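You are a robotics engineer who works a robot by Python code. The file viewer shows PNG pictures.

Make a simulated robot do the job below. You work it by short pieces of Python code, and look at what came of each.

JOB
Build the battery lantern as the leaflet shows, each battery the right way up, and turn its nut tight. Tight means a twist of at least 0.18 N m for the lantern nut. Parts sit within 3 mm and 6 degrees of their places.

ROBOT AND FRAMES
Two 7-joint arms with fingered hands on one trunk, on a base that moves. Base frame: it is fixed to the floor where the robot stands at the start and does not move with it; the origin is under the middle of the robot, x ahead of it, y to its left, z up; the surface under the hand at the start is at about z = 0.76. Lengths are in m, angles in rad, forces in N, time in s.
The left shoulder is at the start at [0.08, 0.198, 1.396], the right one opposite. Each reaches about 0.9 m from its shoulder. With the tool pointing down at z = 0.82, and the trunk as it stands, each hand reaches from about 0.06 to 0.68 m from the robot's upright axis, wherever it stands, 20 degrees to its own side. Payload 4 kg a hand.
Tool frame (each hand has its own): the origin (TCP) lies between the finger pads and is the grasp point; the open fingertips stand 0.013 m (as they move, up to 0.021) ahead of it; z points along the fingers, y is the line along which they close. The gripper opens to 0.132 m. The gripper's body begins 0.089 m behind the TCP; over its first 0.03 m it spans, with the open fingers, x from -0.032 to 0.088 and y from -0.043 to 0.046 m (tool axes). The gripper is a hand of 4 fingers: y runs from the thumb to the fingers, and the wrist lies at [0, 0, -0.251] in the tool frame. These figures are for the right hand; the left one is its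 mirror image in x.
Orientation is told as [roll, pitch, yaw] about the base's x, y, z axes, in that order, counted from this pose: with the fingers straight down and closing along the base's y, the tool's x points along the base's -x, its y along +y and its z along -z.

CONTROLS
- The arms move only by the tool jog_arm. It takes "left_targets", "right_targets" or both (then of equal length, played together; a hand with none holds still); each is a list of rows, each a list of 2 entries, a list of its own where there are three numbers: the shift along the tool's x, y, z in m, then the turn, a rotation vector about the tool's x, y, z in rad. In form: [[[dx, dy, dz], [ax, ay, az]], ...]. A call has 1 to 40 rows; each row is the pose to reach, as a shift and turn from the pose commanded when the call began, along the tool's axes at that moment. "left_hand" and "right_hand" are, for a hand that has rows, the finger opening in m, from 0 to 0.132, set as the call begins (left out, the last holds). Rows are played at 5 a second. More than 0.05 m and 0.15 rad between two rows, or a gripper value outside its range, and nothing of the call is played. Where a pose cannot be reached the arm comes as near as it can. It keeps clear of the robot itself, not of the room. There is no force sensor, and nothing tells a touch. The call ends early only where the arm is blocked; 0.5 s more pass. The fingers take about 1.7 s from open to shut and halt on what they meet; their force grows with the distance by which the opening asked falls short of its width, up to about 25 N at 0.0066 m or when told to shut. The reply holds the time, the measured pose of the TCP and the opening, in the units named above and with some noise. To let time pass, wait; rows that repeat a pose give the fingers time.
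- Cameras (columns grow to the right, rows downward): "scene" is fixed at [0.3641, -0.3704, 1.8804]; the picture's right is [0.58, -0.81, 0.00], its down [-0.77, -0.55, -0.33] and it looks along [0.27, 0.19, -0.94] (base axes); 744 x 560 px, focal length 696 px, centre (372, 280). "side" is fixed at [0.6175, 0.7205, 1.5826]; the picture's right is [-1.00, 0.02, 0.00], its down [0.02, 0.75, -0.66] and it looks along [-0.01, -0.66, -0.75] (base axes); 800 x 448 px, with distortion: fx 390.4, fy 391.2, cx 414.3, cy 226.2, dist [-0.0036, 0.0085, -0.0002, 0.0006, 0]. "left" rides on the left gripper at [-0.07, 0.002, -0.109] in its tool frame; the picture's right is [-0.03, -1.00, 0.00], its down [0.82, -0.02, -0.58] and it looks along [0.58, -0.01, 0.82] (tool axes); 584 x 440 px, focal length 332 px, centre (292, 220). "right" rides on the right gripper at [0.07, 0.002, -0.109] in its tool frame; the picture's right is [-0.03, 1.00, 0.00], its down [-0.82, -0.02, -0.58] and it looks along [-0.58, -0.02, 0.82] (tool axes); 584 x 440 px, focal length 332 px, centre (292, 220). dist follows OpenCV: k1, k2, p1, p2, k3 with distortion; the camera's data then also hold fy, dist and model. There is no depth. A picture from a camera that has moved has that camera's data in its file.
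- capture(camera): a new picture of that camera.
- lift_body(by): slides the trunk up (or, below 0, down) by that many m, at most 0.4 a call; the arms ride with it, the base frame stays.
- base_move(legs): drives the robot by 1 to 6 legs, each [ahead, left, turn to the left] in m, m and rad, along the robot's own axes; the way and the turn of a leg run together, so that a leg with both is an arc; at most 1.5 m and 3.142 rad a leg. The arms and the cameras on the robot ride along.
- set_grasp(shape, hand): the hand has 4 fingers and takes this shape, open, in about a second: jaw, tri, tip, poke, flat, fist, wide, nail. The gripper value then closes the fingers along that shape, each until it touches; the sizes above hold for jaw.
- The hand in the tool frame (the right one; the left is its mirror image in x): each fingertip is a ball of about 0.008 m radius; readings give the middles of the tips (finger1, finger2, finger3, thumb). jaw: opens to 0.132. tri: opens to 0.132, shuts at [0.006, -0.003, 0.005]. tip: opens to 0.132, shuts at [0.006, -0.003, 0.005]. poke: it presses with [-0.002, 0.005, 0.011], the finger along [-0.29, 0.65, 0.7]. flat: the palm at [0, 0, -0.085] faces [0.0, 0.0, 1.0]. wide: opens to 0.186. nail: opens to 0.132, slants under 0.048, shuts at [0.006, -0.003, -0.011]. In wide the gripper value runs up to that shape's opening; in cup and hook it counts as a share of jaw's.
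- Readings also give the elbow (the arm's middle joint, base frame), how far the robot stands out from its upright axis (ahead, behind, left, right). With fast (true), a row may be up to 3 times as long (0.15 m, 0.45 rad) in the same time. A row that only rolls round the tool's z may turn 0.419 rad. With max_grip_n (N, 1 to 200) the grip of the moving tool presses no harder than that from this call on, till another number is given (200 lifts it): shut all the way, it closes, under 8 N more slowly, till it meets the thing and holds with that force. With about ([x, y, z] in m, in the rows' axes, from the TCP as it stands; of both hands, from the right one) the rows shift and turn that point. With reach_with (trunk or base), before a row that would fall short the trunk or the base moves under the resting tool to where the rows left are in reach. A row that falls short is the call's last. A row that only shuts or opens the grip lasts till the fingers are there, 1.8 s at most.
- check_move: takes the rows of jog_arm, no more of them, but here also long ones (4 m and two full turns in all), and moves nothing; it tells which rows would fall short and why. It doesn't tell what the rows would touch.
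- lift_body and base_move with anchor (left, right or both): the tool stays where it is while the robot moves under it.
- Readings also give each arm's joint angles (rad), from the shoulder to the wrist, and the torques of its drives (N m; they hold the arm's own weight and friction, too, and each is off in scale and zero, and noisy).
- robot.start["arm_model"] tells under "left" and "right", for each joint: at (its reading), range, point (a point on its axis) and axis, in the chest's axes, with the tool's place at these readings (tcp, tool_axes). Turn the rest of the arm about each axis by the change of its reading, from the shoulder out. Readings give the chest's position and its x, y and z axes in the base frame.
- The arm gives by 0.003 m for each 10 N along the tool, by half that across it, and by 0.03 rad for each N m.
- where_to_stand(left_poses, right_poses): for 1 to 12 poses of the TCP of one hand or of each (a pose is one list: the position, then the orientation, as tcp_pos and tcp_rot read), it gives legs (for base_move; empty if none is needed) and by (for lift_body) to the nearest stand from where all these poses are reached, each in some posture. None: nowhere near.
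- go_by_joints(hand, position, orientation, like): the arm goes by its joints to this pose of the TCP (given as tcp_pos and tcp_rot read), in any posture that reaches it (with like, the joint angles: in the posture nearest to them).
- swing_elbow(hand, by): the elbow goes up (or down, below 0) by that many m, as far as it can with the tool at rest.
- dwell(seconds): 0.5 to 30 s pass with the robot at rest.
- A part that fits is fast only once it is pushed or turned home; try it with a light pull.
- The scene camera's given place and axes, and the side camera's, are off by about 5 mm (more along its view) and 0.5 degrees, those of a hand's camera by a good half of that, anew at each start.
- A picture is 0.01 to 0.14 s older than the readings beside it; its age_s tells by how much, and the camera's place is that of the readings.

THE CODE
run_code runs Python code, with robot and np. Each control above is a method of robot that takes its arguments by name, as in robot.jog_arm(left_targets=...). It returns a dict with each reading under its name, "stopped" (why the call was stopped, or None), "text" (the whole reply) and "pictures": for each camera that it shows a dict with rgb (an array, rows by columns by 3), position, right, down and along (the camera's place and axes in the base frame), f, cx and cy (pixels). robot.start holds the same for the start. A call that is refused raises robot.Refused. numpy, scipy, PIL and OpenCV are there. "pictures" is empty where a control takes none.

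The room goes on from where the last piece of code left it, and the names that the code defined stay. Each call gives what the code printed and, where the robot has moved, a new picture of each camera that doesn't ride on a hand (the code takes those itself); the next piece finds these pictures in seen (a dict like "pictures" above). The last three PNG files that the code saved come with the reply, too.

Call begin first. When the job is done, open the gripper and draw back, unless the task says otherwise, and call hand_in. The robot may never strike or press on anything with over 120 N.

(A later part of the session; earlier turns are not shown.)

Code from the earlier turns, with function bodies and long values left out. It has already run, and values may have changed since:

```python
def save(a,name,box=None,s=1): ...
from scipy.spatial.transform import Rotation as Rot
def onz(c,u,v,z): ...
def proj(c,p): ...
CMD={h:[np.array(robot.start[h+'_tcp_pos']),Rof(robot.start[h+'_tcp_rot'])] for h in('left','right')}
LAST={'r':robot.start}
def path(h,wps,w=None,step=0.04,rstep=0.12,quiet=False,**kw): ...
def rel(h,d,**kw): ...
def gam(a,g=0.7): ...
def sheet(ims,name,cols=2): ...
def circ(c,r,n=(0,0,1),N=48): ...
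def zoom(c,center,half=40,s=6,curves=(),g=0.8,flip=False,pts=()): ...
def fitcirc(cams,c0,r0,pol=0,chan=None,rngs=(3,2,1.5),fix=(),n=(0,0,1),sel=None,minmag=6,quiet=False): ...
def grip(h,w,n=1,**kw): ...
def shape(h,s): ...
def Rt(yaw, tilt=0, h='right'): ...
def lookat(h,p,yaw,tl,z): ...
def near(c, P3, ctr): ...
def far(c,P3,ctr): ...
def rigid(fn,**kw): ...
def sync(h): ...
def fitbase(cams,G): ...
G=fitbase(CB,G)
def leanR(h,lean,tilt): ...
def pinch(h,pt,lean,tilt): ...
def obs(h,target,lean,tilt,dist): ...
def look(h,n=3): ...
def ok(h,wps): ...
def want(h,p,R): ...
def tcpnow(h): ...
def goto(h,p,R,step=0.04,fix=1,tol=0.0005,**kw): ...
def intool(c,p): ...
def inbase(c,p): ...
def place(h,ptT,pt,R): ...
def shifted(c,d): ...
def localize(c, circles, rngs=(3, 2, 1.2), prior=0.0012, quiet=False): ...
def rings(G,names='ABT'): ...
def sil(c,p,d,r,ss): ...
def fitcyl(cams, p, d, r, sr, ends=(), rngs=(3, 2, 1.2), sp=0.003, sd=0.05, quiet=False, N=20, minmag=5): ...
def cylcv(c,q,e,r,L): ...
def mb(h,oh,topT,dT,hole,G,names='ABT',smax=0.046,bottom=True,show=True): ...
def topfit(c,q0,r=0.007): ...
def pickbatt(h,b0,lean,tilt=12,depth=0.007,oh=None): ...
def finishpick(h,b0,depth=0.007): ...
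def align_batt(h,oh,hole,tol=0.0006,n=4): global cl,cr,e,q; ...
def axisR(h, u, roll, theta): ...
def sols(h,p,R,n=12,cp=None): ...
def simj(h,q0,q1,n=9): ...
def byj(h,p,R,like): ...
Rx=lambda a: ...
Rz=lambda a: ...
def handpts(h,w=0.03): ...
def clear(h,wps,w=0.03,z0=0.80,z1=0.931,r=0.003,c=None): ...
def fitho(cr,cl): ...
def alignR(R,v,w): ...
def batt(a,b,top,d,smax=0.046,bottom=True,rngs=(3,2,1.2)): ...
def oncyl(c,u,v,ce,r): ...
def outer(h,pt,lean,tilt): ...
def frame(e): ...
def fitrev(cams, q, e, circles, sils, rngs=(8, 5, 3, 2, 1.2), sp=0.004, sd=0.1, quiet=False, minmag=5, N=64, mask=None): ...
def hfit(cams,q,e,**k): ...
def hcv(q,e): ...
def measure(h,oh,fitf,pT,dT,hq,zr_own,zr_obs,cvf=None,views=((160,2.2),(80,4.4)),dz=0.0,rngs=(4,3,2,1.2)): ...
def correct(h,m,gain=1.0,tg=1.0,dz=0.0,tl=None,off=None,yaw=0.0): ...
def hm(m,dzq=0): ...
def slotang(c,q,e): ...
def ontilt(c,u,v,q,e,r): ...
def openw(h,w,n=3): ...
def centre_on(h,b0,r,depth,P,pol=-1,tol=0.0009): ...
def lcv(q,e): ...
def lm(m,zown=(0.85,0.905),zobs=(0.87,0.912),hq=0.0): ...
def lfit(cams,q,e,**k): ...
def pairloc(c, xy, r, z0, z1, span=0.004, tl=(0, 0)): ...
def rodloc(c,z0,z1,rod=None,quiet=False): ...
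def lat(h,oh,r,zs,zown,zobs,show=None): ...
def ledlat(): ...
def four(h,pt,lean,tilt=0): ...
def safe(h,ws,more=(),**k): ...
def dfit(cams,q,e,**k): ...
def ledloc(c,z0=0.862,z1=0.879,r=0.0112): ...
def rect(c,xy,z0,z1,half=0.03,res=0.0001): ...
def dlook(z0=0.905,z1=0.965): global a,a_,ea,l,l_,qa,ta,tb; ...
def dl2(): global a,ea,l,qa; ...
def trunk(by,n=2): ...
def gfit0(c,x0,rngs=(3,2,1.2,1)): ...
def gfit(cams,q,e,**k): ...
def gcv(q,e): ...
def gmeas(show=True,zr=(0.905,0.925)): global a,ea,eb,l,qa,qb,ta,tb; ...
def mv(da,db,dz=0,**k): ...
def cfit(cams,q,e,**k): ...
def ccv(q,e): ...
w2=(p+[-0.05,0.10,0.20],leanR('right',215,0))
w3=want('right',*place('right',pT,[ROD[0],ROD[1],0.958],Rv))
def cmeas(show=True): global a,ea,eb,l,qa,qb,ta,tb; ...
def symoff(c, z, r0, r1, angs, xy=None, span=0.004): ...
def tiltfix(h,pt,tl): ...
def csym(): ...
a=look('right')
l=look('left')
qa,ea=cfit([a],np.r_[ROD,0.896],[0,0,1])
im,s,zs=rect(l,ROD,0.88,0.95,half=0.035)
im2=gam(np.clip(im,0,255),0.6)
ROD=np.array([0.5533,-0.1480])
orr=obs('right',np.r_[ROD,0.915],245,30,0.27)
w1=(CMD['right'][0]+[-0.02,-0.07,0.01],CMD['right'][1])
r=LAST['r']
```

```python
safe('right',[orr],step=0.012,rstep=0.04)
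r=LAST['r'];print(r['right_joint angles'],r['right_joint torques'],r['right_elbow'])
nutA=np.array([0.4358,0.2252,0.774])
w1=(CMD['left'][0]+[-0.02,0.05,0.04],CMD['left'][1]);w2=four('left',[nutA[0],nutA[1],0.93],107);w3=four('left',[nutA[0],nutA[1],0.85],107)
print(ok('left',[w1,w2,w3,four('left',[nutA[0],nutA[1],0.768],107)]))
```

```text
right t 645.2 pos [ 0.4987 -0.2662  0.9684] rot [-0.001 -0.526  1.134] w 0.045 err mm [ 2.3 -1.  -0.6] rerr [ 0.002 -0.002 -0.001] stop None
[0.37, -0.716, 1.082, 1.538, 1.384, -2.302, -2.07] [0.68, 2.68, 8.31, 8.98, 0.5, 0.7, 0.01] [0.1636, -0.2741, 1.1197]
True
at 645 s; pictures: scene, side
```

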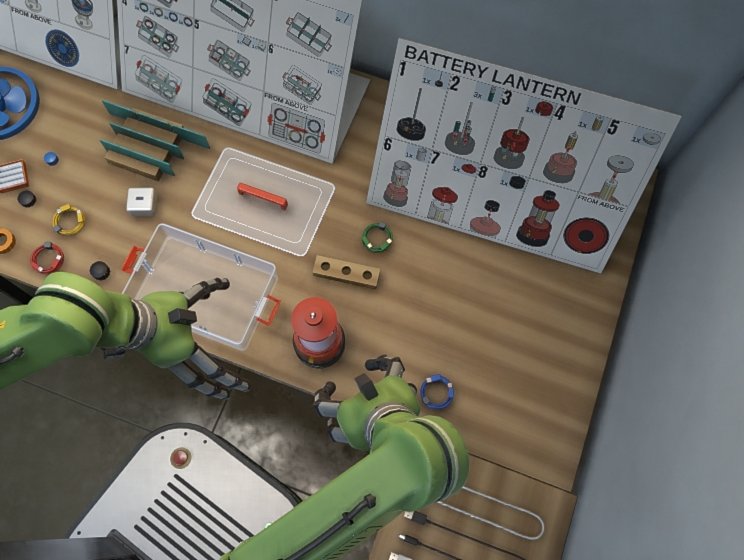

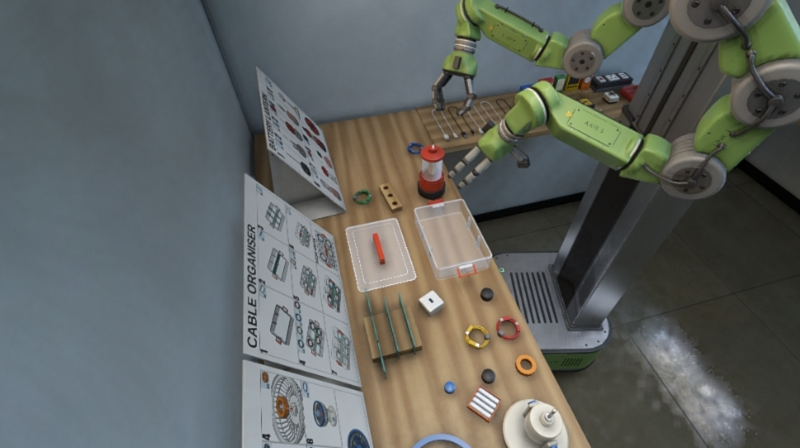

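```python
safe('left',[w1,w2,w3],w=0.05,step=0.02,rstep=0.06)
n1=look('left');print(LAST['r']['left_joint angles'],LAST['r']['left_elbow'])
save(gam(n1['rgb'],0.7),'a.png',s=1.6)
```

```text
NOTE ["stopped in row 11 (left hand): the arm was blocked (arm near the robot's body); the commanded pose is now the measured one"]
STOPPED stopped in row 11 (left hand): the arm was blocked (arm near the robot's body); the commanded pose is now the measured one
left t 648.2 pos [0.434  0.0714 0.9566] rot [-0.034  0.336  2.223] w 0.051 err mm [  -1.8 -153.8  101.6] rerr [-0.285 -0.184  0.358] stop stopped in row 11 (left hand): the arm was blocked (arm near the robot's body); the commanded pose is now the measured one
Traceback (most recent call last):
  File "code149", line 1, in <module>
    safe('left',[w1,w2,w3],w=0.05,step=0.02,rstep=0.06)
    ~~~~^^^^^^^^^^^^^^^^^^^^^^^^^^^^^^^^^^^^^^^^^^^^^^^
  File "code98", line 8, in safe
    return path(h,ws,**k)
  File "code3", line 42, in path
    return play(h,rows_for(h,wps,step,rstep),w,quiet,**kw)
  File "code20", line 17, in play
    print('STOPPED',r['stopped']); status(h); CMD[h]=list(meas(h,r)); raise RuntimeError('move ended short')
                                                                      ^^^^^^^^^^^^^^^^^^^^^^^^^^^^^^^^^^^^^^
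RuntimeError: move ended short
at 648 s; pictures: scene, side
```

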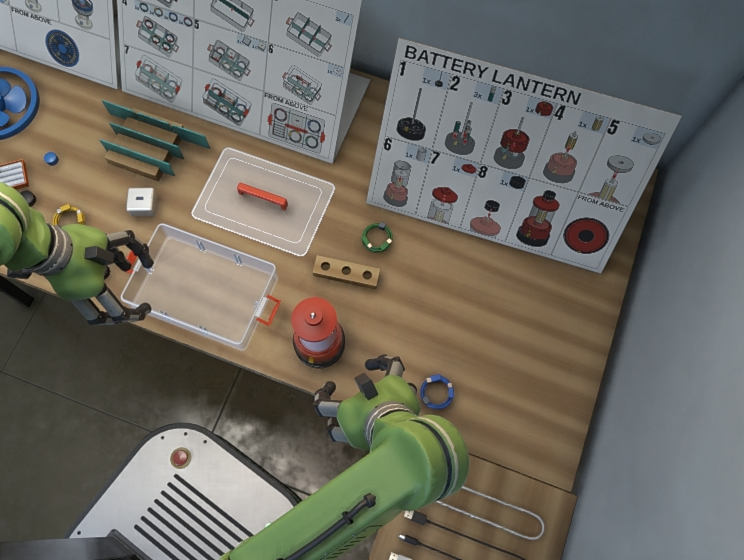

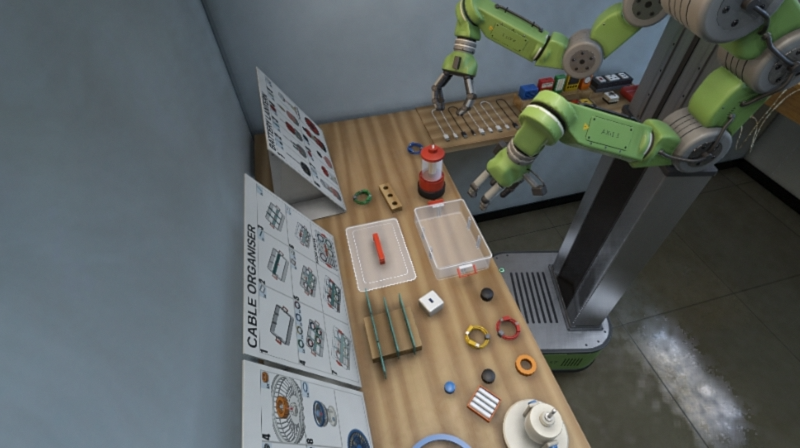

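```python
sync('left')
r=LAST['r'];print(r['left_joint angles'],r['left_joint torques'],r['left_elbow'],r['chest position'])
print(robot.start['arm_model']['left']['range'])
def fk(h,r=None):
    r=r or LAST['r'];m=robot.start['arm_model'][h];q=np.array(r[h+'_joint angles']);P=np.array(m['point']+[m['tcp']],float);A=np.array(m['axis'],float)
    for i in range(7):
        Rr=Rot.from_rotvec(A[i]/np.linalg.norm(A[i])*(q[i]-m['at'][i])).as_matrix()
        P[i+1:]=(P[i+1:]-P[i])@Rr.T+P[i];A[i+1:]=A[i+1:]@Rr.T
    return P@np.array(r['chest axes'])+r['chest position']
print(fk('left').round(3));print(fk('right').round(3))
save(seen['side']['rgb'],'a.png',box=(440,0,800,330),s=3)
```

```text
left t 648.7 pos [0.4341 0.0715 0.9567] rot [-0.034  0.336  2.225] w 0.051 err mm [ 0.3  0.1 -0.2] rerr [ 0.001  0.001 -0.   ] stop None
[0.077, -0.976, 0.977, 1.904, 0.965, -2.072, -1.796] [-0.38, 0.15, 6.92, 5.59, 0.17, 0.32, -0.04] [0.0751, 0.1117, 1.1282] [0.0987, -0.0798, 1.3914]
[[-1.8675, 1.8675], [-1.15192, 2.16421], [-0.45379, 1.65806], [0.03491, 2.56563], [-2.86234, 2.86234], [-2.86234, 2.86234], [-3.00197, 3.00197]]
[[0.176 0.119 1.492]
 [0.176 0.119 1.391]
 [0.037 0.108 1.297]
 [0.074 0.111 1.129]
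 [0.177 0.119 1.127]
 [0.373 0.134 1.196]
 [0.389 0.117 1.13 ]
 [0.431 0.073 0.959]]
[[ 0.176 -0.276  1.492]
 [ 0.176 -0.276  1.392]
 [ 0.073 -0.237  1.265]
 [ 0.161 -0.27   1.121]
 [ 0.258 -0.308  1.12 ]
 [ 0.441 -0.378  1.188]
 [ 0.456 -0.347  1.128]
 [ 0.495 -0.265  0.971]]
at 649 s; pictures: scene, side, a.png
```

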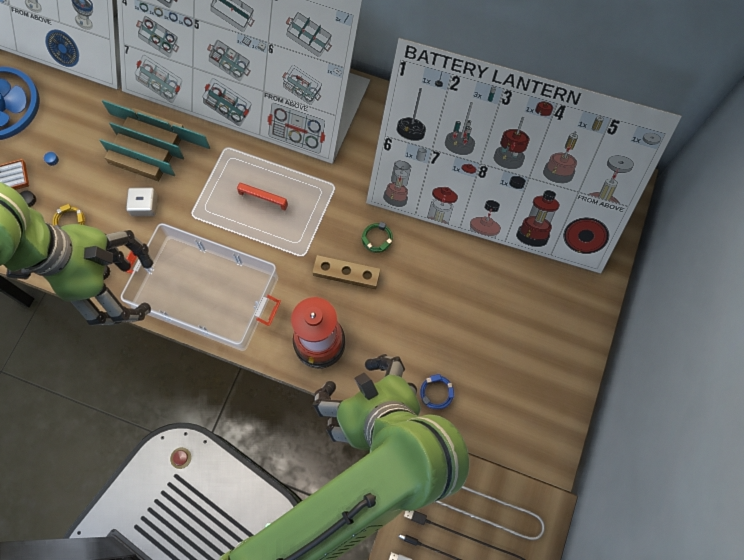

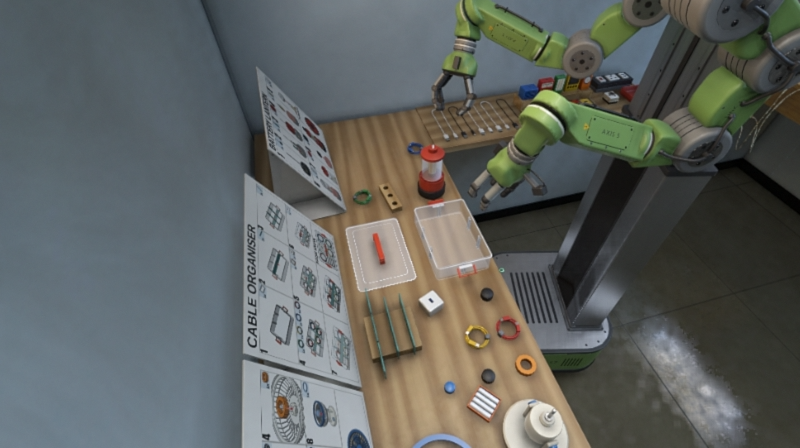

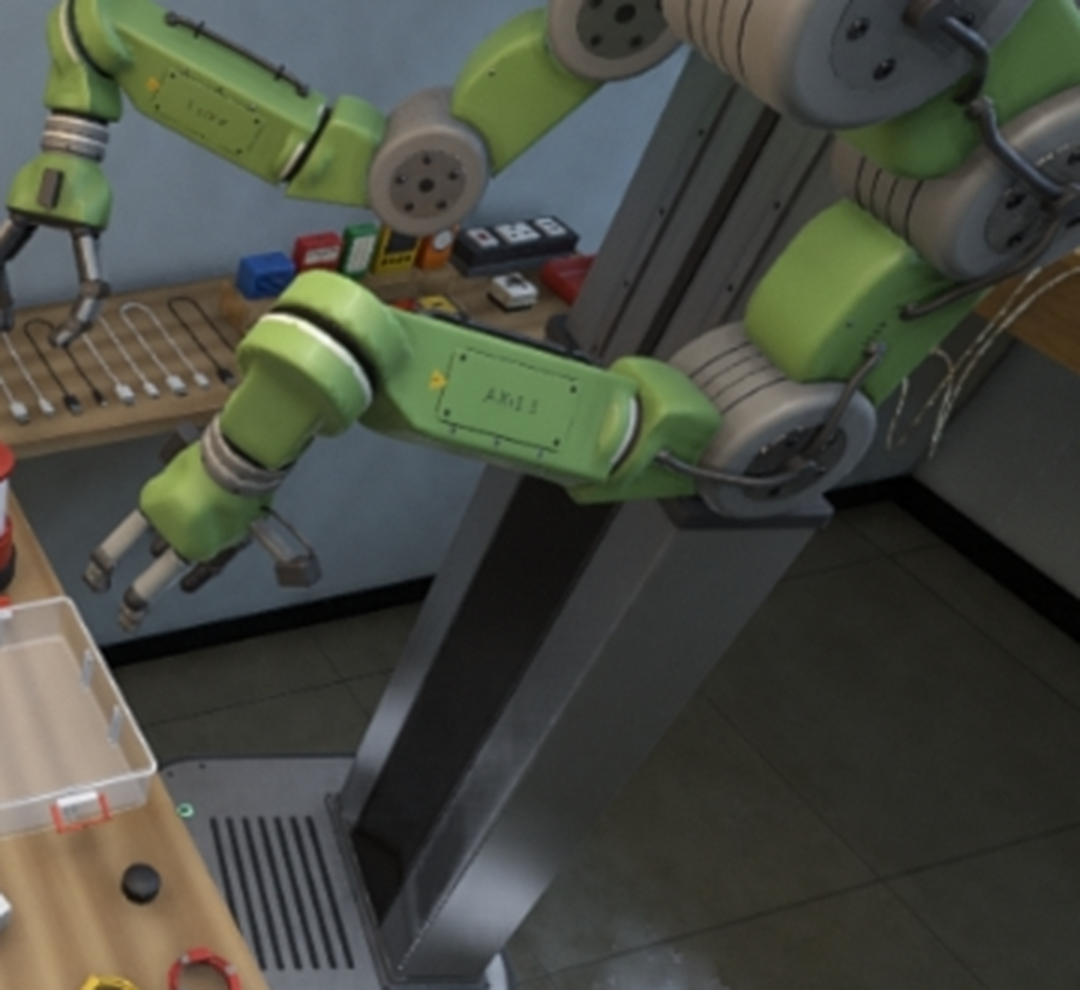

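```python
r=robot.swing_elbow(hand='left',by=-0.04);LAST['r']=r;print(r['stopped'],r['left_joint angles'],r['left_elbow'],[l for l in r['text'].split('\n') if 'elbow' in l])
sync('left');print(fk('left').round(3))
wa=four('left',[0.50,0.14,0.90],115,5);wb=four('left',[nutA[0]+0.02,nutA[1],0.86],107);w3=four('left',[nutA[0],nutA[1],0.84],107)
print(ok('left',[wa,wb,w3]))
```

```text
None [0.077, -0.976, 0.977, 1.902, 0.965, -2.072, -1.796] [0.0751, 0.1117, 1.1282] ['left_elbow: [0.0751, 0.1117, 1.1282]', 'right_elbow: [0.1636, -0.2741, 1.1197]']
left t 650.1 pos [0.434  0.0715 0.9567] rot [-0.034  0.336  2.225] w 0.051 err mm [ 0.3  0.1 -0.2] rerr [ 0.001  0.001 -0.   ] stop None
[[0.176 0.119 1.492]
 [0.176 0.119 1.391]
 [0.037 0.108 1.297]
 [0.074 0.111 1.129]
 [0.177 0.119 1.127]
 [0.373 0.134 1.195]
 [0.389 0.117 1.129]
 [0.431 0.073 0.958]]
True
at 650 s; pictures: scene, side
```

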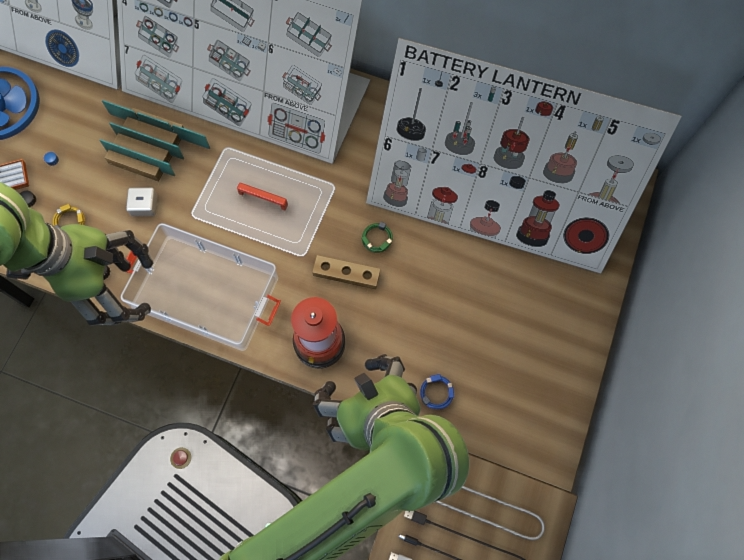

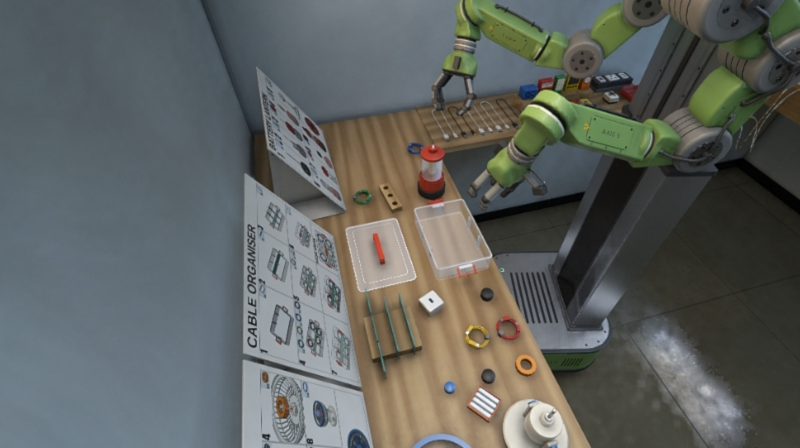

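```python
w0=four('left',[0.50,0.08,0.92],122,10)
safe('left',[w0,wa],step=0.012,rstep=0.04);print(LAST['r']['left_joint angles'],fk('left')[2:4].round(3).tolist())
safe('left',[wb],step=0.01,rstep=0.04);print(LAST['r']['left_joint angles'],fk('left')[2:4].round(3).tolist())
safe('left',[w3],step=0.008,rstep=0.04);print(LAST['r']['left_joint angles'],fk('left')[2:4].round(3).tolist())
n1=look('left')
save(gam(n1['rgb'],0.7),'a.png',s=1.6)
```

```text
left t 653.1 pos [0.4998 0.1414 0.9054] rot [0.    0.093 2.012] w 0.051 err mm [-0.   1.   0.4] rerr [-0.005 -0.002  0.005] stop None
[0.14, -0.564, 0.969, 1.438, 0.92, -2.283, -1.986] [[0.089, 0.106, 1.25], [0.188, 0.119, 1.11]]
left t 655.9 pos [0.4551 0.2256 0.8649] rot [ 0.001 -0.004  1.867] w 0.051 err mm [-0.7  0.4 -0.1] rerr [ 0.004  0.002 -0.001] stop None
[0.372, -0.552, 0.805, 1.506, 0.771, -2.194, -2.443] [[0.096, 0.086, 1.249], [0.168, 0.114, 1.095]]
left t 657.0 pos [0.4355 0.225  0.8456] rot [ 0.001 -0.004  1.867] w 0.051 err mm [-0.3 -0.2  0.6] rerr [ 0.004  0.002 -0.001] stop None
[0.396, -0.585, 0.75, 1.543, 0.721, -2.108, -2.519] [[0.092, 0.082, 1.252], [0.151, 0.107, 1.092]]
at 658 s; pictures: scene, side, a.png
```

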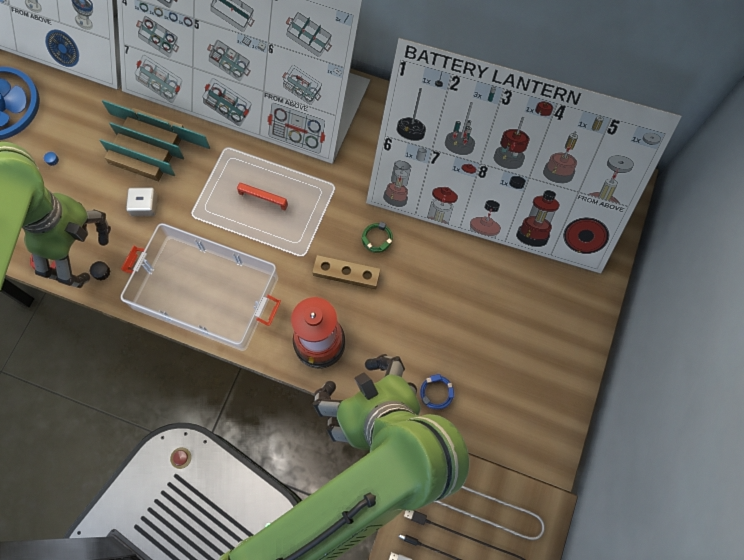

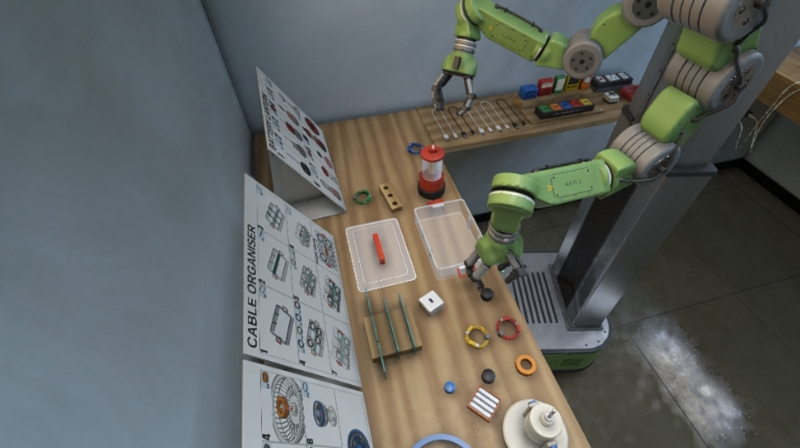

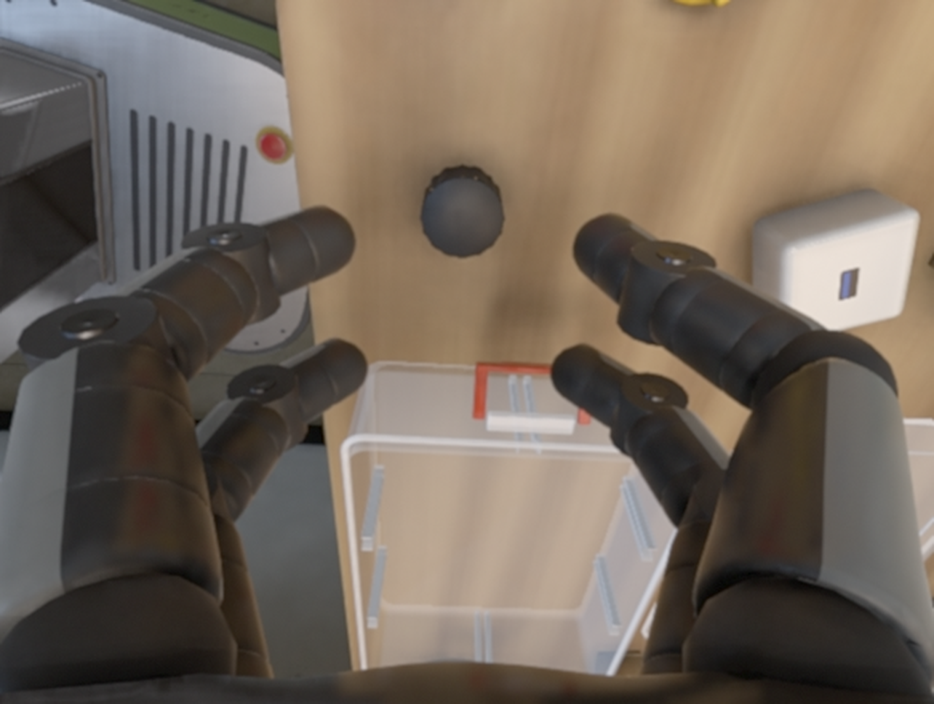

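```python
nb=fitcirc([n1],nutA,0.0145,0,fix=(2,),rngs=(4,2,1.5))
print('rim',onz(n1,500/1.6,447/1.6,0.81),'latch',onz(n1,530/1.6,430/1.6,0.80),onz(n1,515/1.6,364/1.6,0.775),onz(n1,515/1.6,364/1.6,0.80),'nut',nb)
g=intool(n1,[nb[0],nb[1],0.7685]);dv=n1['tcp'][1]@(g-[0,0,0.005]);print(dv)
safe('left',[(CMD['left'][0]+[dv[0],dv[1],dv[2]+0.025],CMD['left'][1])],step=0.008,w=0.036)
n2=look('left');nb=fitcirc([n2],nb[:3],0.0145,0,fix=(2,),rngs=(4,2,1.5))
sheet([zoom(n2,nb[:3],140,2.5,g=0.6),zoom(n2,nb[:3],50,7,[circ(nb[:3],nb[3])],g=0.45)],'a.png')
```

```text
circle [436.67 225.5  774.    14.53] n 42 med 0.2
rim [0.4738 0.1585 0.81  ] latch [0.4858 0.1617 0.8   ] [0.4769 0.1734 0.775 ] [0.4683 0.1899 0.8   ] nut [0.4367 0.2255 0.774  0.0145]
[ 0.0003 -0.     -0.0711]
left t 659.1 pos [0.4368 0.2266 0.7976] rot [ 0.001 -0.004  1.867] w 0.0358 err mm [ 0.7  1.4 -1.3] rerr [ 0.004  0.002 -0.001] stop None
circle [436.71 225.24 774.    14.53] n 42 med 0.2
at 660 s; pictures: scene, side, a.png
```

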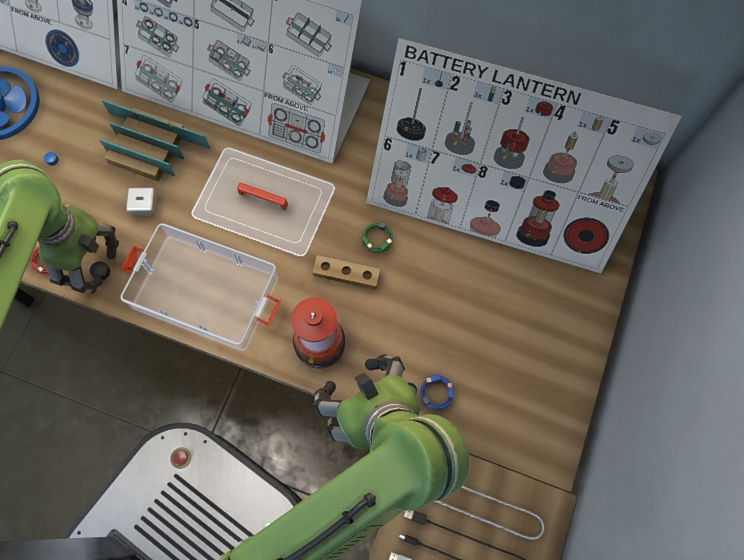

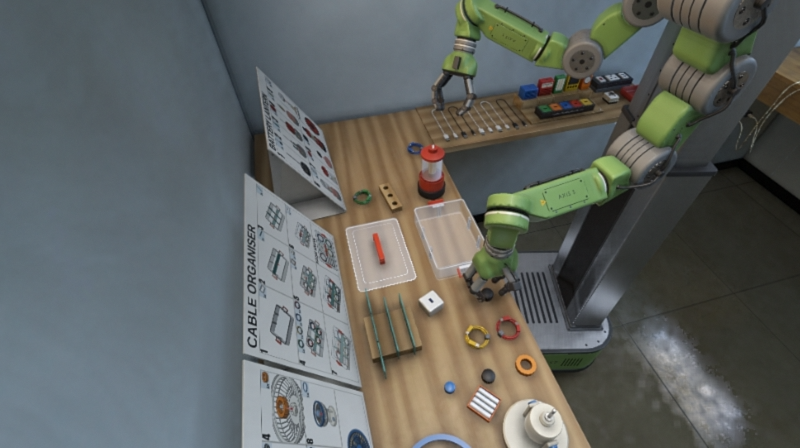

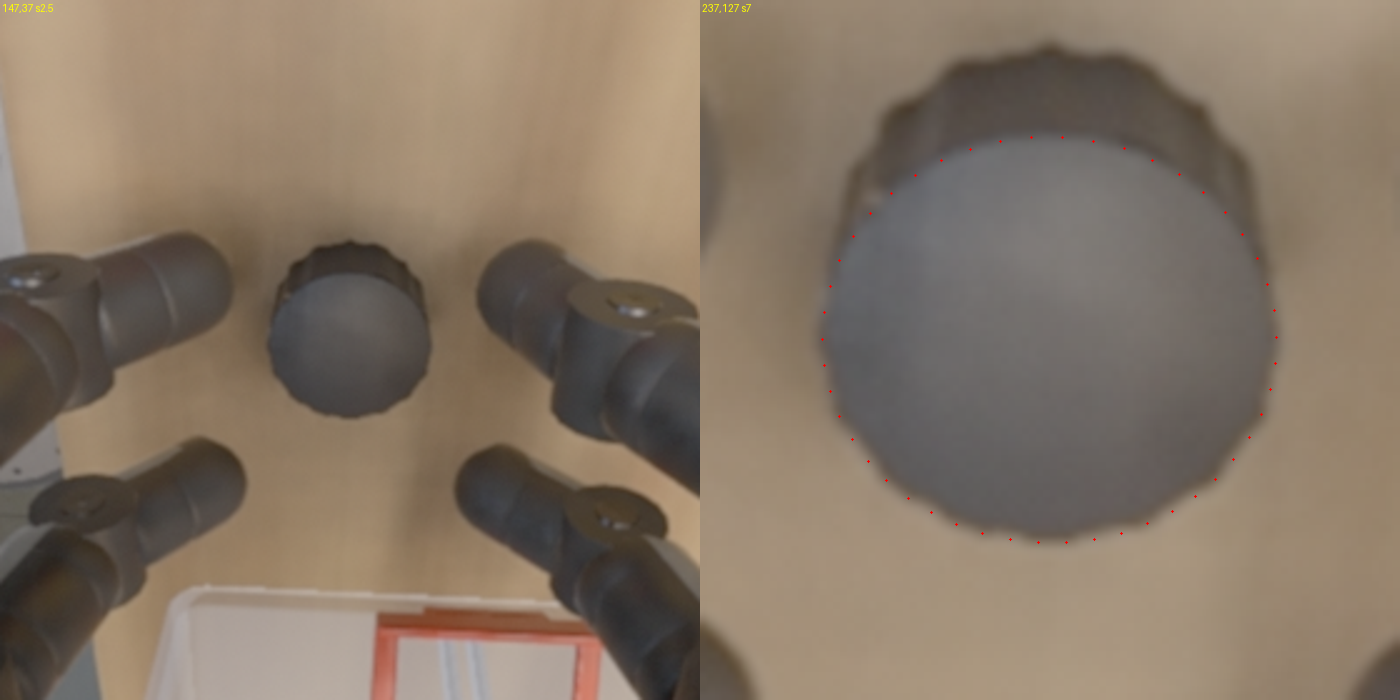

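```python
g=intool(n2,[nb[0],nb[1],0.7688]);dv=n2['tcp'][1]@(g-[0,0,0.005]);print(dv)
rel('left',[dv[0]*0.7,dv[1]*0.7,dv[2]+0.003],step=0.005,quiet=True)
for i in range(4):
    n3=look('left');nb=fitcirc([n3],nb[:3],0.0145,0,fix=(2,),rngs=(4,2,1.5));g=intool(n3,[nb[0],nb[1],0.7688]);print(g,LAST['r']['left_joint torques'])
    dv=n3['tcp'][1]@(g-[0,0,0.005])
    if np.linalg.norm(dv)<0.0009 or i==3: break
    rel('left',dv*[0.7,0.7,0.85],step=0.002,quiet=True)
sheet([zoom(n3,nb[:3],140,2.5,g=0.6)],'a.png',1)
```

```text
[-0.0004 -0.0008 -0.0243]
circle [435.93 224.52 774.    14.54] n 41 med 0.28
[-0.0005 -0.0014  0.0082] [-0.26, 2.99, 7.32, 5.44, 0.0, 0.0, -0.04]
circle [436.28 225.21 774.    14.62] n 41 med 0.18
[0.     0.0002 0.0062] [-0.27, 2.92, 7.36, 5.48, 0.01, 0.0, -0.05]
circle [437.09 225.47 774.    14.55] n 39 med 0.31
[-0.0003  0.0003  0.0048] [-0.28, 3.04, 7.11, 5.21, 0.0, 0.1, -0.06]
at 664 s; pictures: scene, side, a.png
```

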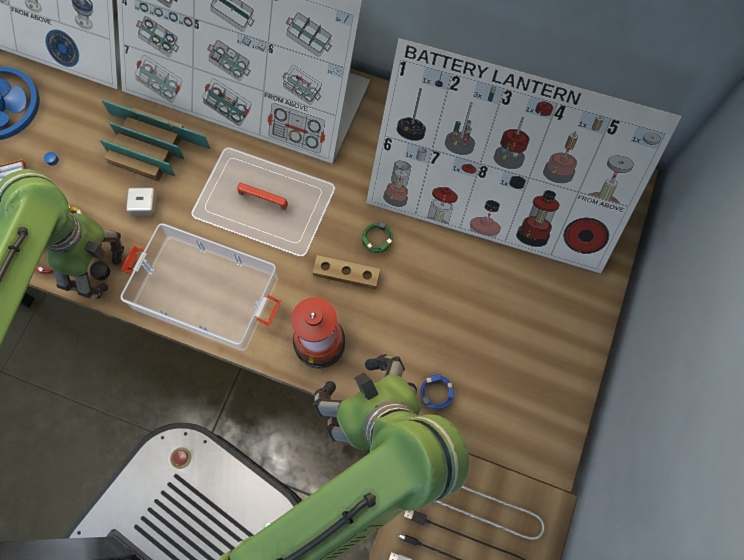

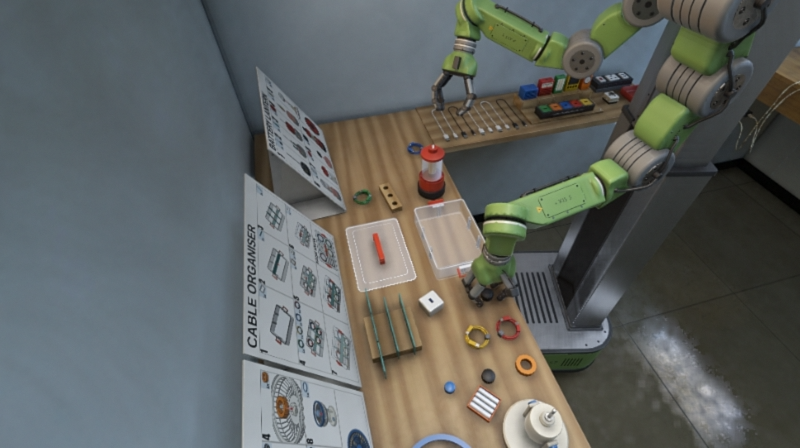

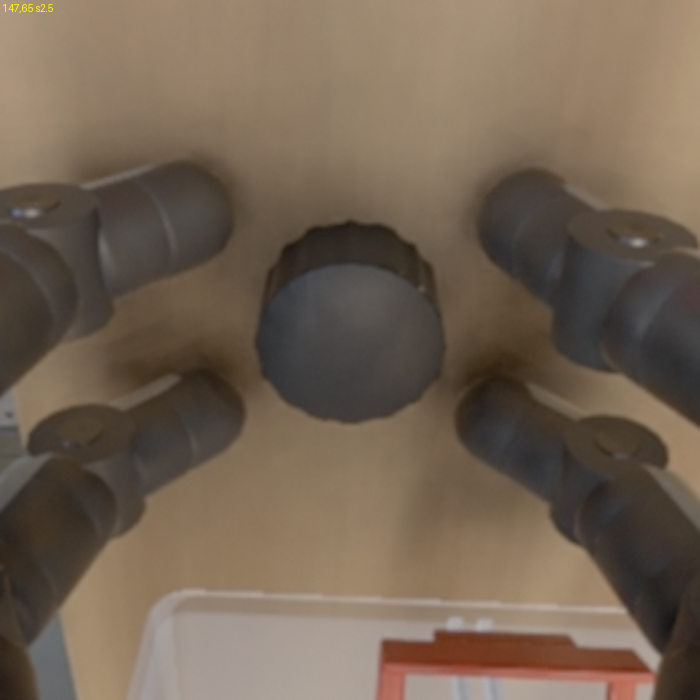

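```python
grip('left',0.018,2,max_grip_n=8)
grip('left',0.0,4)
for i in range(3):
    r=robot.dwell(seconds=0.5);print(r['left_width'],np.array(r['left_fingertips']).round(4).tolist())
n4=look('left');nb=fitcirc([n4],nb[:3],0.0145,0,fix=(2,),rngs=(4,2,1.5));print(intool(n4,nb[:3]))
sheet([zoom(n4,nb[:3],100,3.5,g=0.5)],'a.png',1)
```

```text
left w 0.0159 [[-0.0185, 0.0111, 0.0031], [0.0184, 0.011, 0.0031], [0.0179, -0.0117, 0.0028], [-0.0185, -0.0117, 0.0028]]
left w 0.0004 [[-0.0175, 0.0073, 0.0043], [0.0176, 0.0059, 0.0037], [0.0184, -0.0069, 0.0026], [-0.0185, -0.0033, 0.0039]]
0.0 [[-0.0175, 0.0073, 0.0043], [0.0176, 0.0059, 0.0037], [0.0184, -0.0069, 0.0026], [-0.0185, -0.0033, 0.0039]]
0.0 [[-0.0181, 0.0088, 0.0054], [0.0176, 0.0059, 0.0037], [0.0178, -0.0072, 0.005], [-0.0185, -0.0033, 0.0039]]
0.0 [[-0.0181, 0.0088, 0.0054], [0.0176, 0.0059, 0.0037], [0.0178, -0.0072, 0.005], [-0.0185, -0.0033, 0.0039]]
circle [436.61 224.97 774.    14.65] n 10 med 0.14
[ 0.0003  0.0003 -0.0005]
at 668 s; pictures: scene, side, a.png
```

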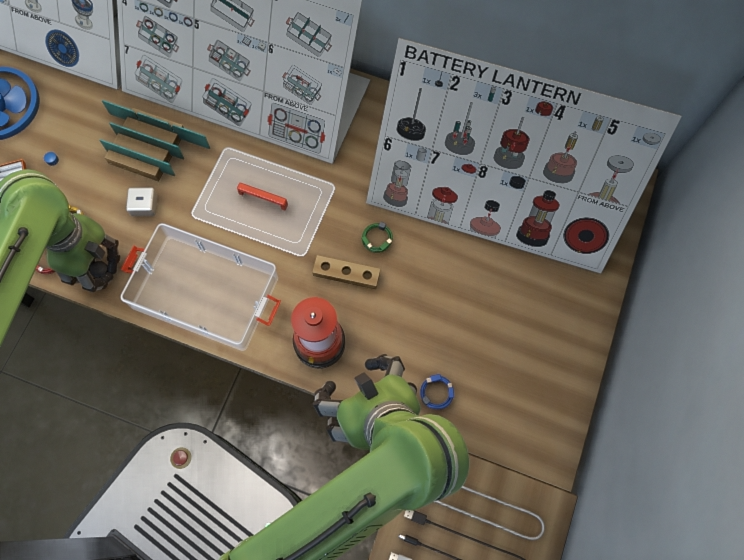

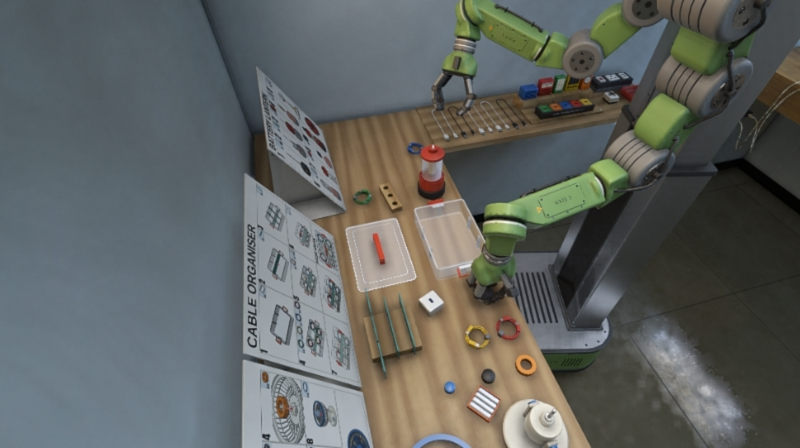

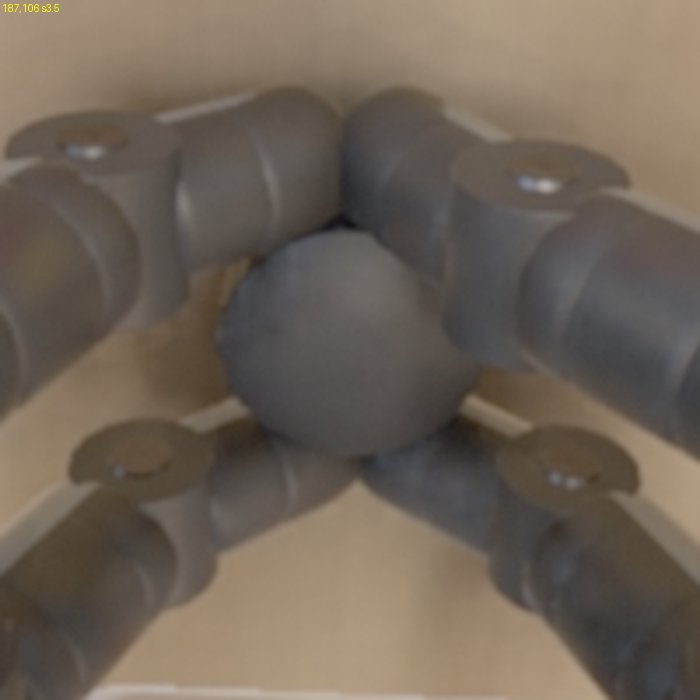

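```python
rel('left',[0,0,0.004],step=0.002,quiet=True)
robot.dwell(seconds=1.5)
n5=look('left');print(np.array(LAST['r']['left_fingertips']).round(4).tolist(),n5['tcp'][0])
sheet([zoom(n4,proj(n4,nb[:3]),70,5,g=0.5),zoom(n5,proj(n4,nb[:3]),70,5,g=0.5)],'a.png')
```

```text
[[-0.0181, 0.0088, 0.0054], [0.0176, 0.0059, 0.0037], [0.0178, -0.0072, 0.005], [-0.0185, -0.0033, 0.0039]] [0.437  0.2259 0.7779]
at 671 s; pictures: scene, side, a.png
```

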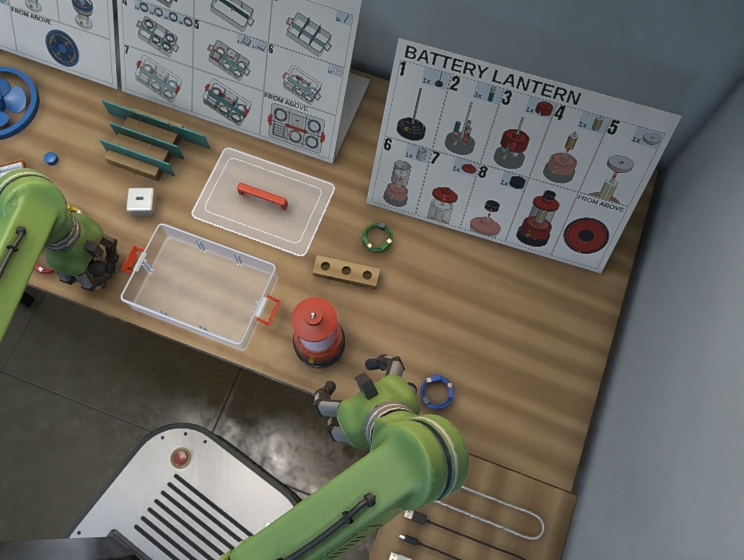

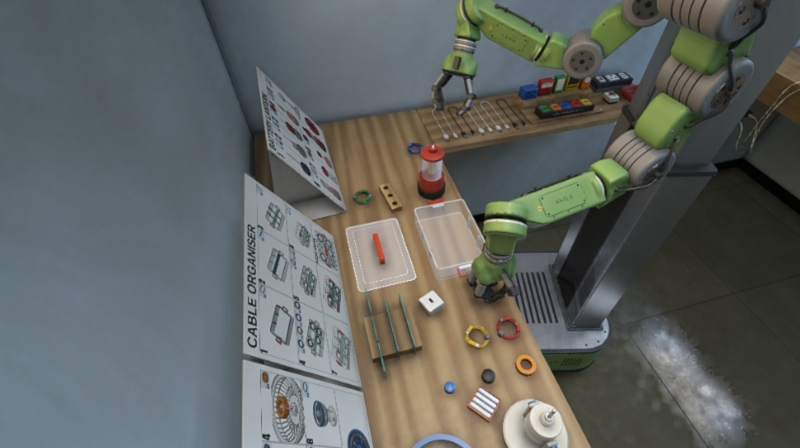

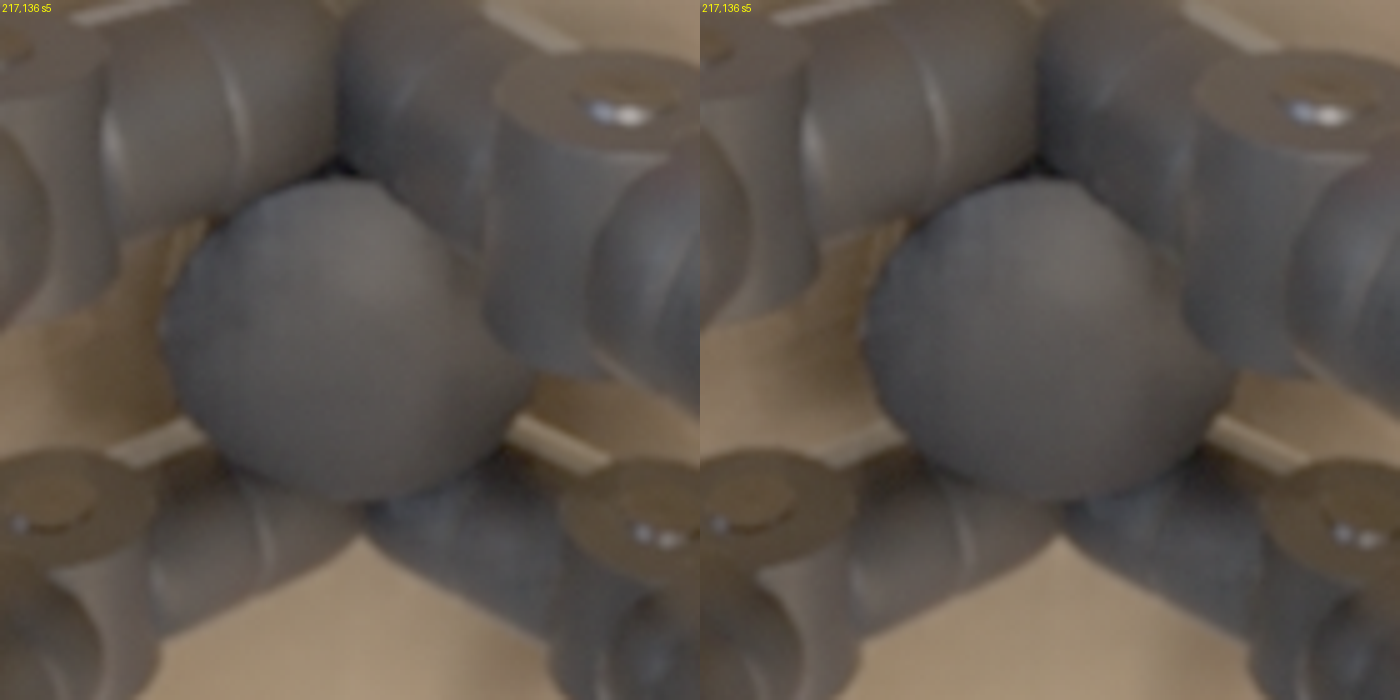

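```python
p,R=CMD['left'];Rz=lambda a_:Rot.from_rotvec([0,0,a_]).as_matrix()
path('left',[(p,Rz(0.25)@R),(p+[0,0,0.002],R),(p,Rz(0.25)@R),(p,R)],rstep=0.12,quiet=True)
robot.dwell(seconds=5)
n6=look('left');print(np.array(LAST['r']['left_fingertips']).round(4).tolist(),n6['tcp'][0])
sheet([zoom(n4,proj(n4,nb[:3]),70,5,g=0.5),zoom(n6,proj(n4,nb[:3]),70,5,g=0.5)],'a.png')
```

```text
[[-0.0181, 0.0088, 0.0054], [0.0176, 0.0059, 0.0037], [0.0178, -0.0072, 0.005], [-0.0185, -0.0033, 0.0039]] [0.4358 0.2254 0.7776]
at 680 s; pictures: scene, side, a.png
```

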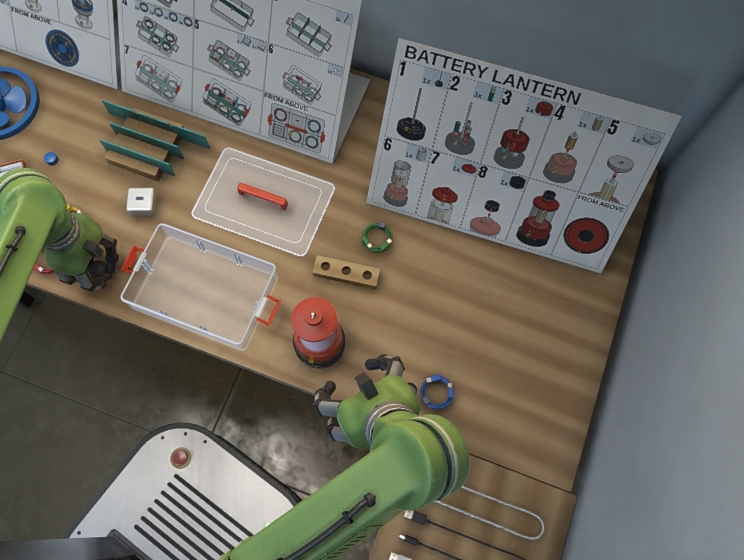

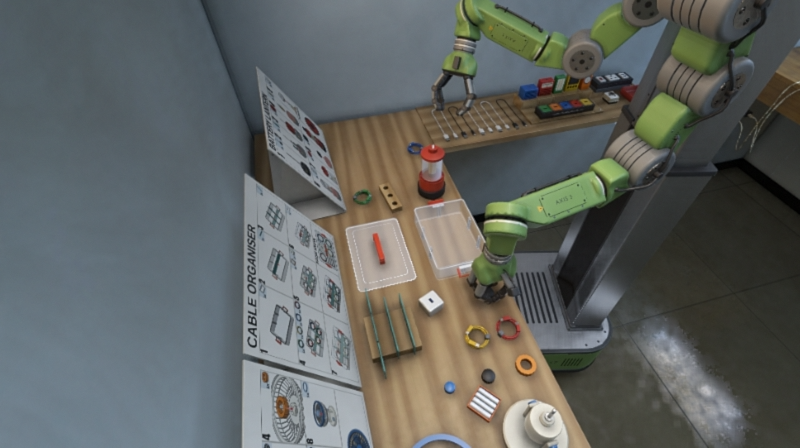

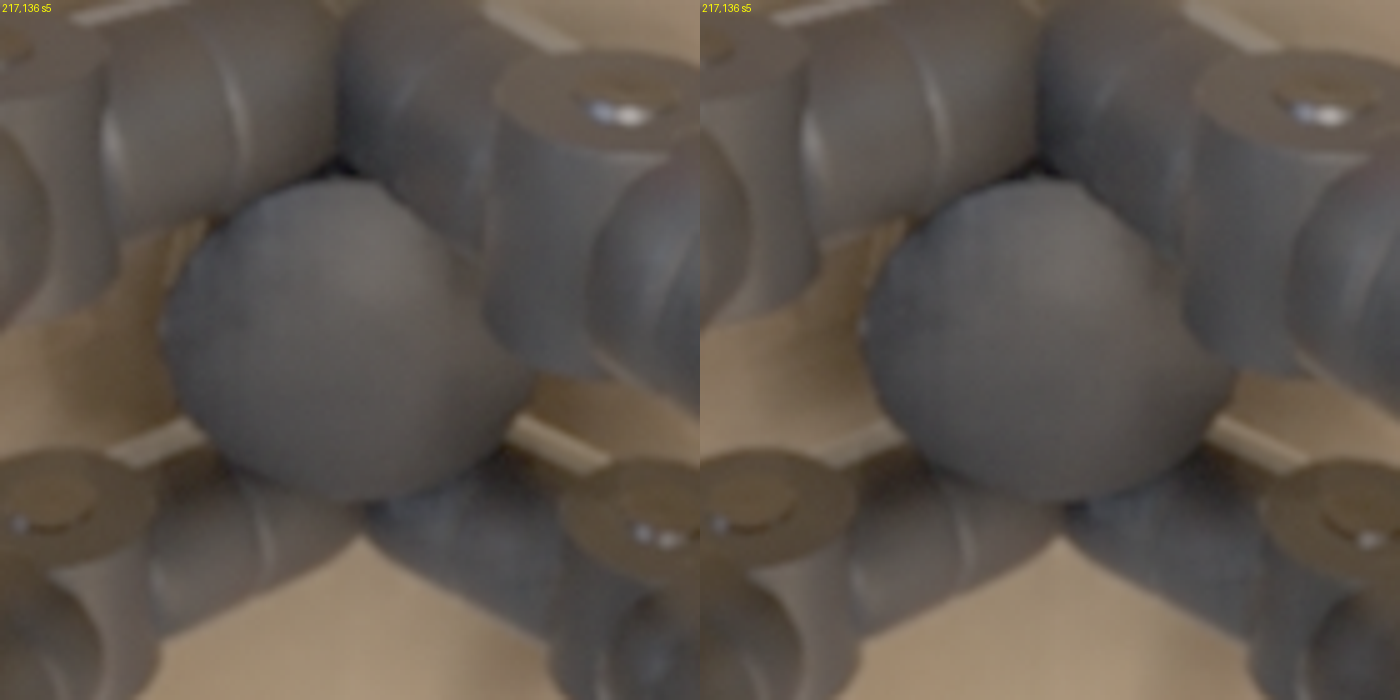

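```python
p,R=CMD['left']
safe('left',[(p+[0,0,0.04],R),(p+[0.02,0,0.09],R)],step=0.008,quiet=True)
wa=four('left',[0.52,0.14,0.90],140);wb=four('left',[0.555,-0.02,0.965],200)
safe('left',[wa,wb],step=0.012,rstep=0.05);print(LAST['r']['left_joint angles'])
n7=look('left');r7=look('right')
for ln in (335,360,380,400):
    print(ln,ok('left',[four('left',[0.555,-0.02,0.965],270),four('left',[0.555,-0.08,0.965],335),four('left',[*ROD,0.965],ln),four('left',[*ROD,0.93],ln)]))
sheet([zoom(n7,proj(n4,nb[:3]),70,5,g=0.5),zoom(r7,n7['tcp'][0]-[0,0,0.01],35,10,g=0.6,flip=True)],'a.png')
```

```text
left t 689.4 pos [ 0.5567 -0.0205  0.9704] rot [ 0.001 -0.001 -2.788] w 0.0 err mm [ 1.7 -0.5  0.4] rerr [-0.001  0.001  0.005] stop None
[-0.351, -0.405, 1.419, 0.817, 0.85, -2.313, -0.017]
335 True
360 True
380 True
400 True
at 690 s; pictures: scene, side, a.png
```

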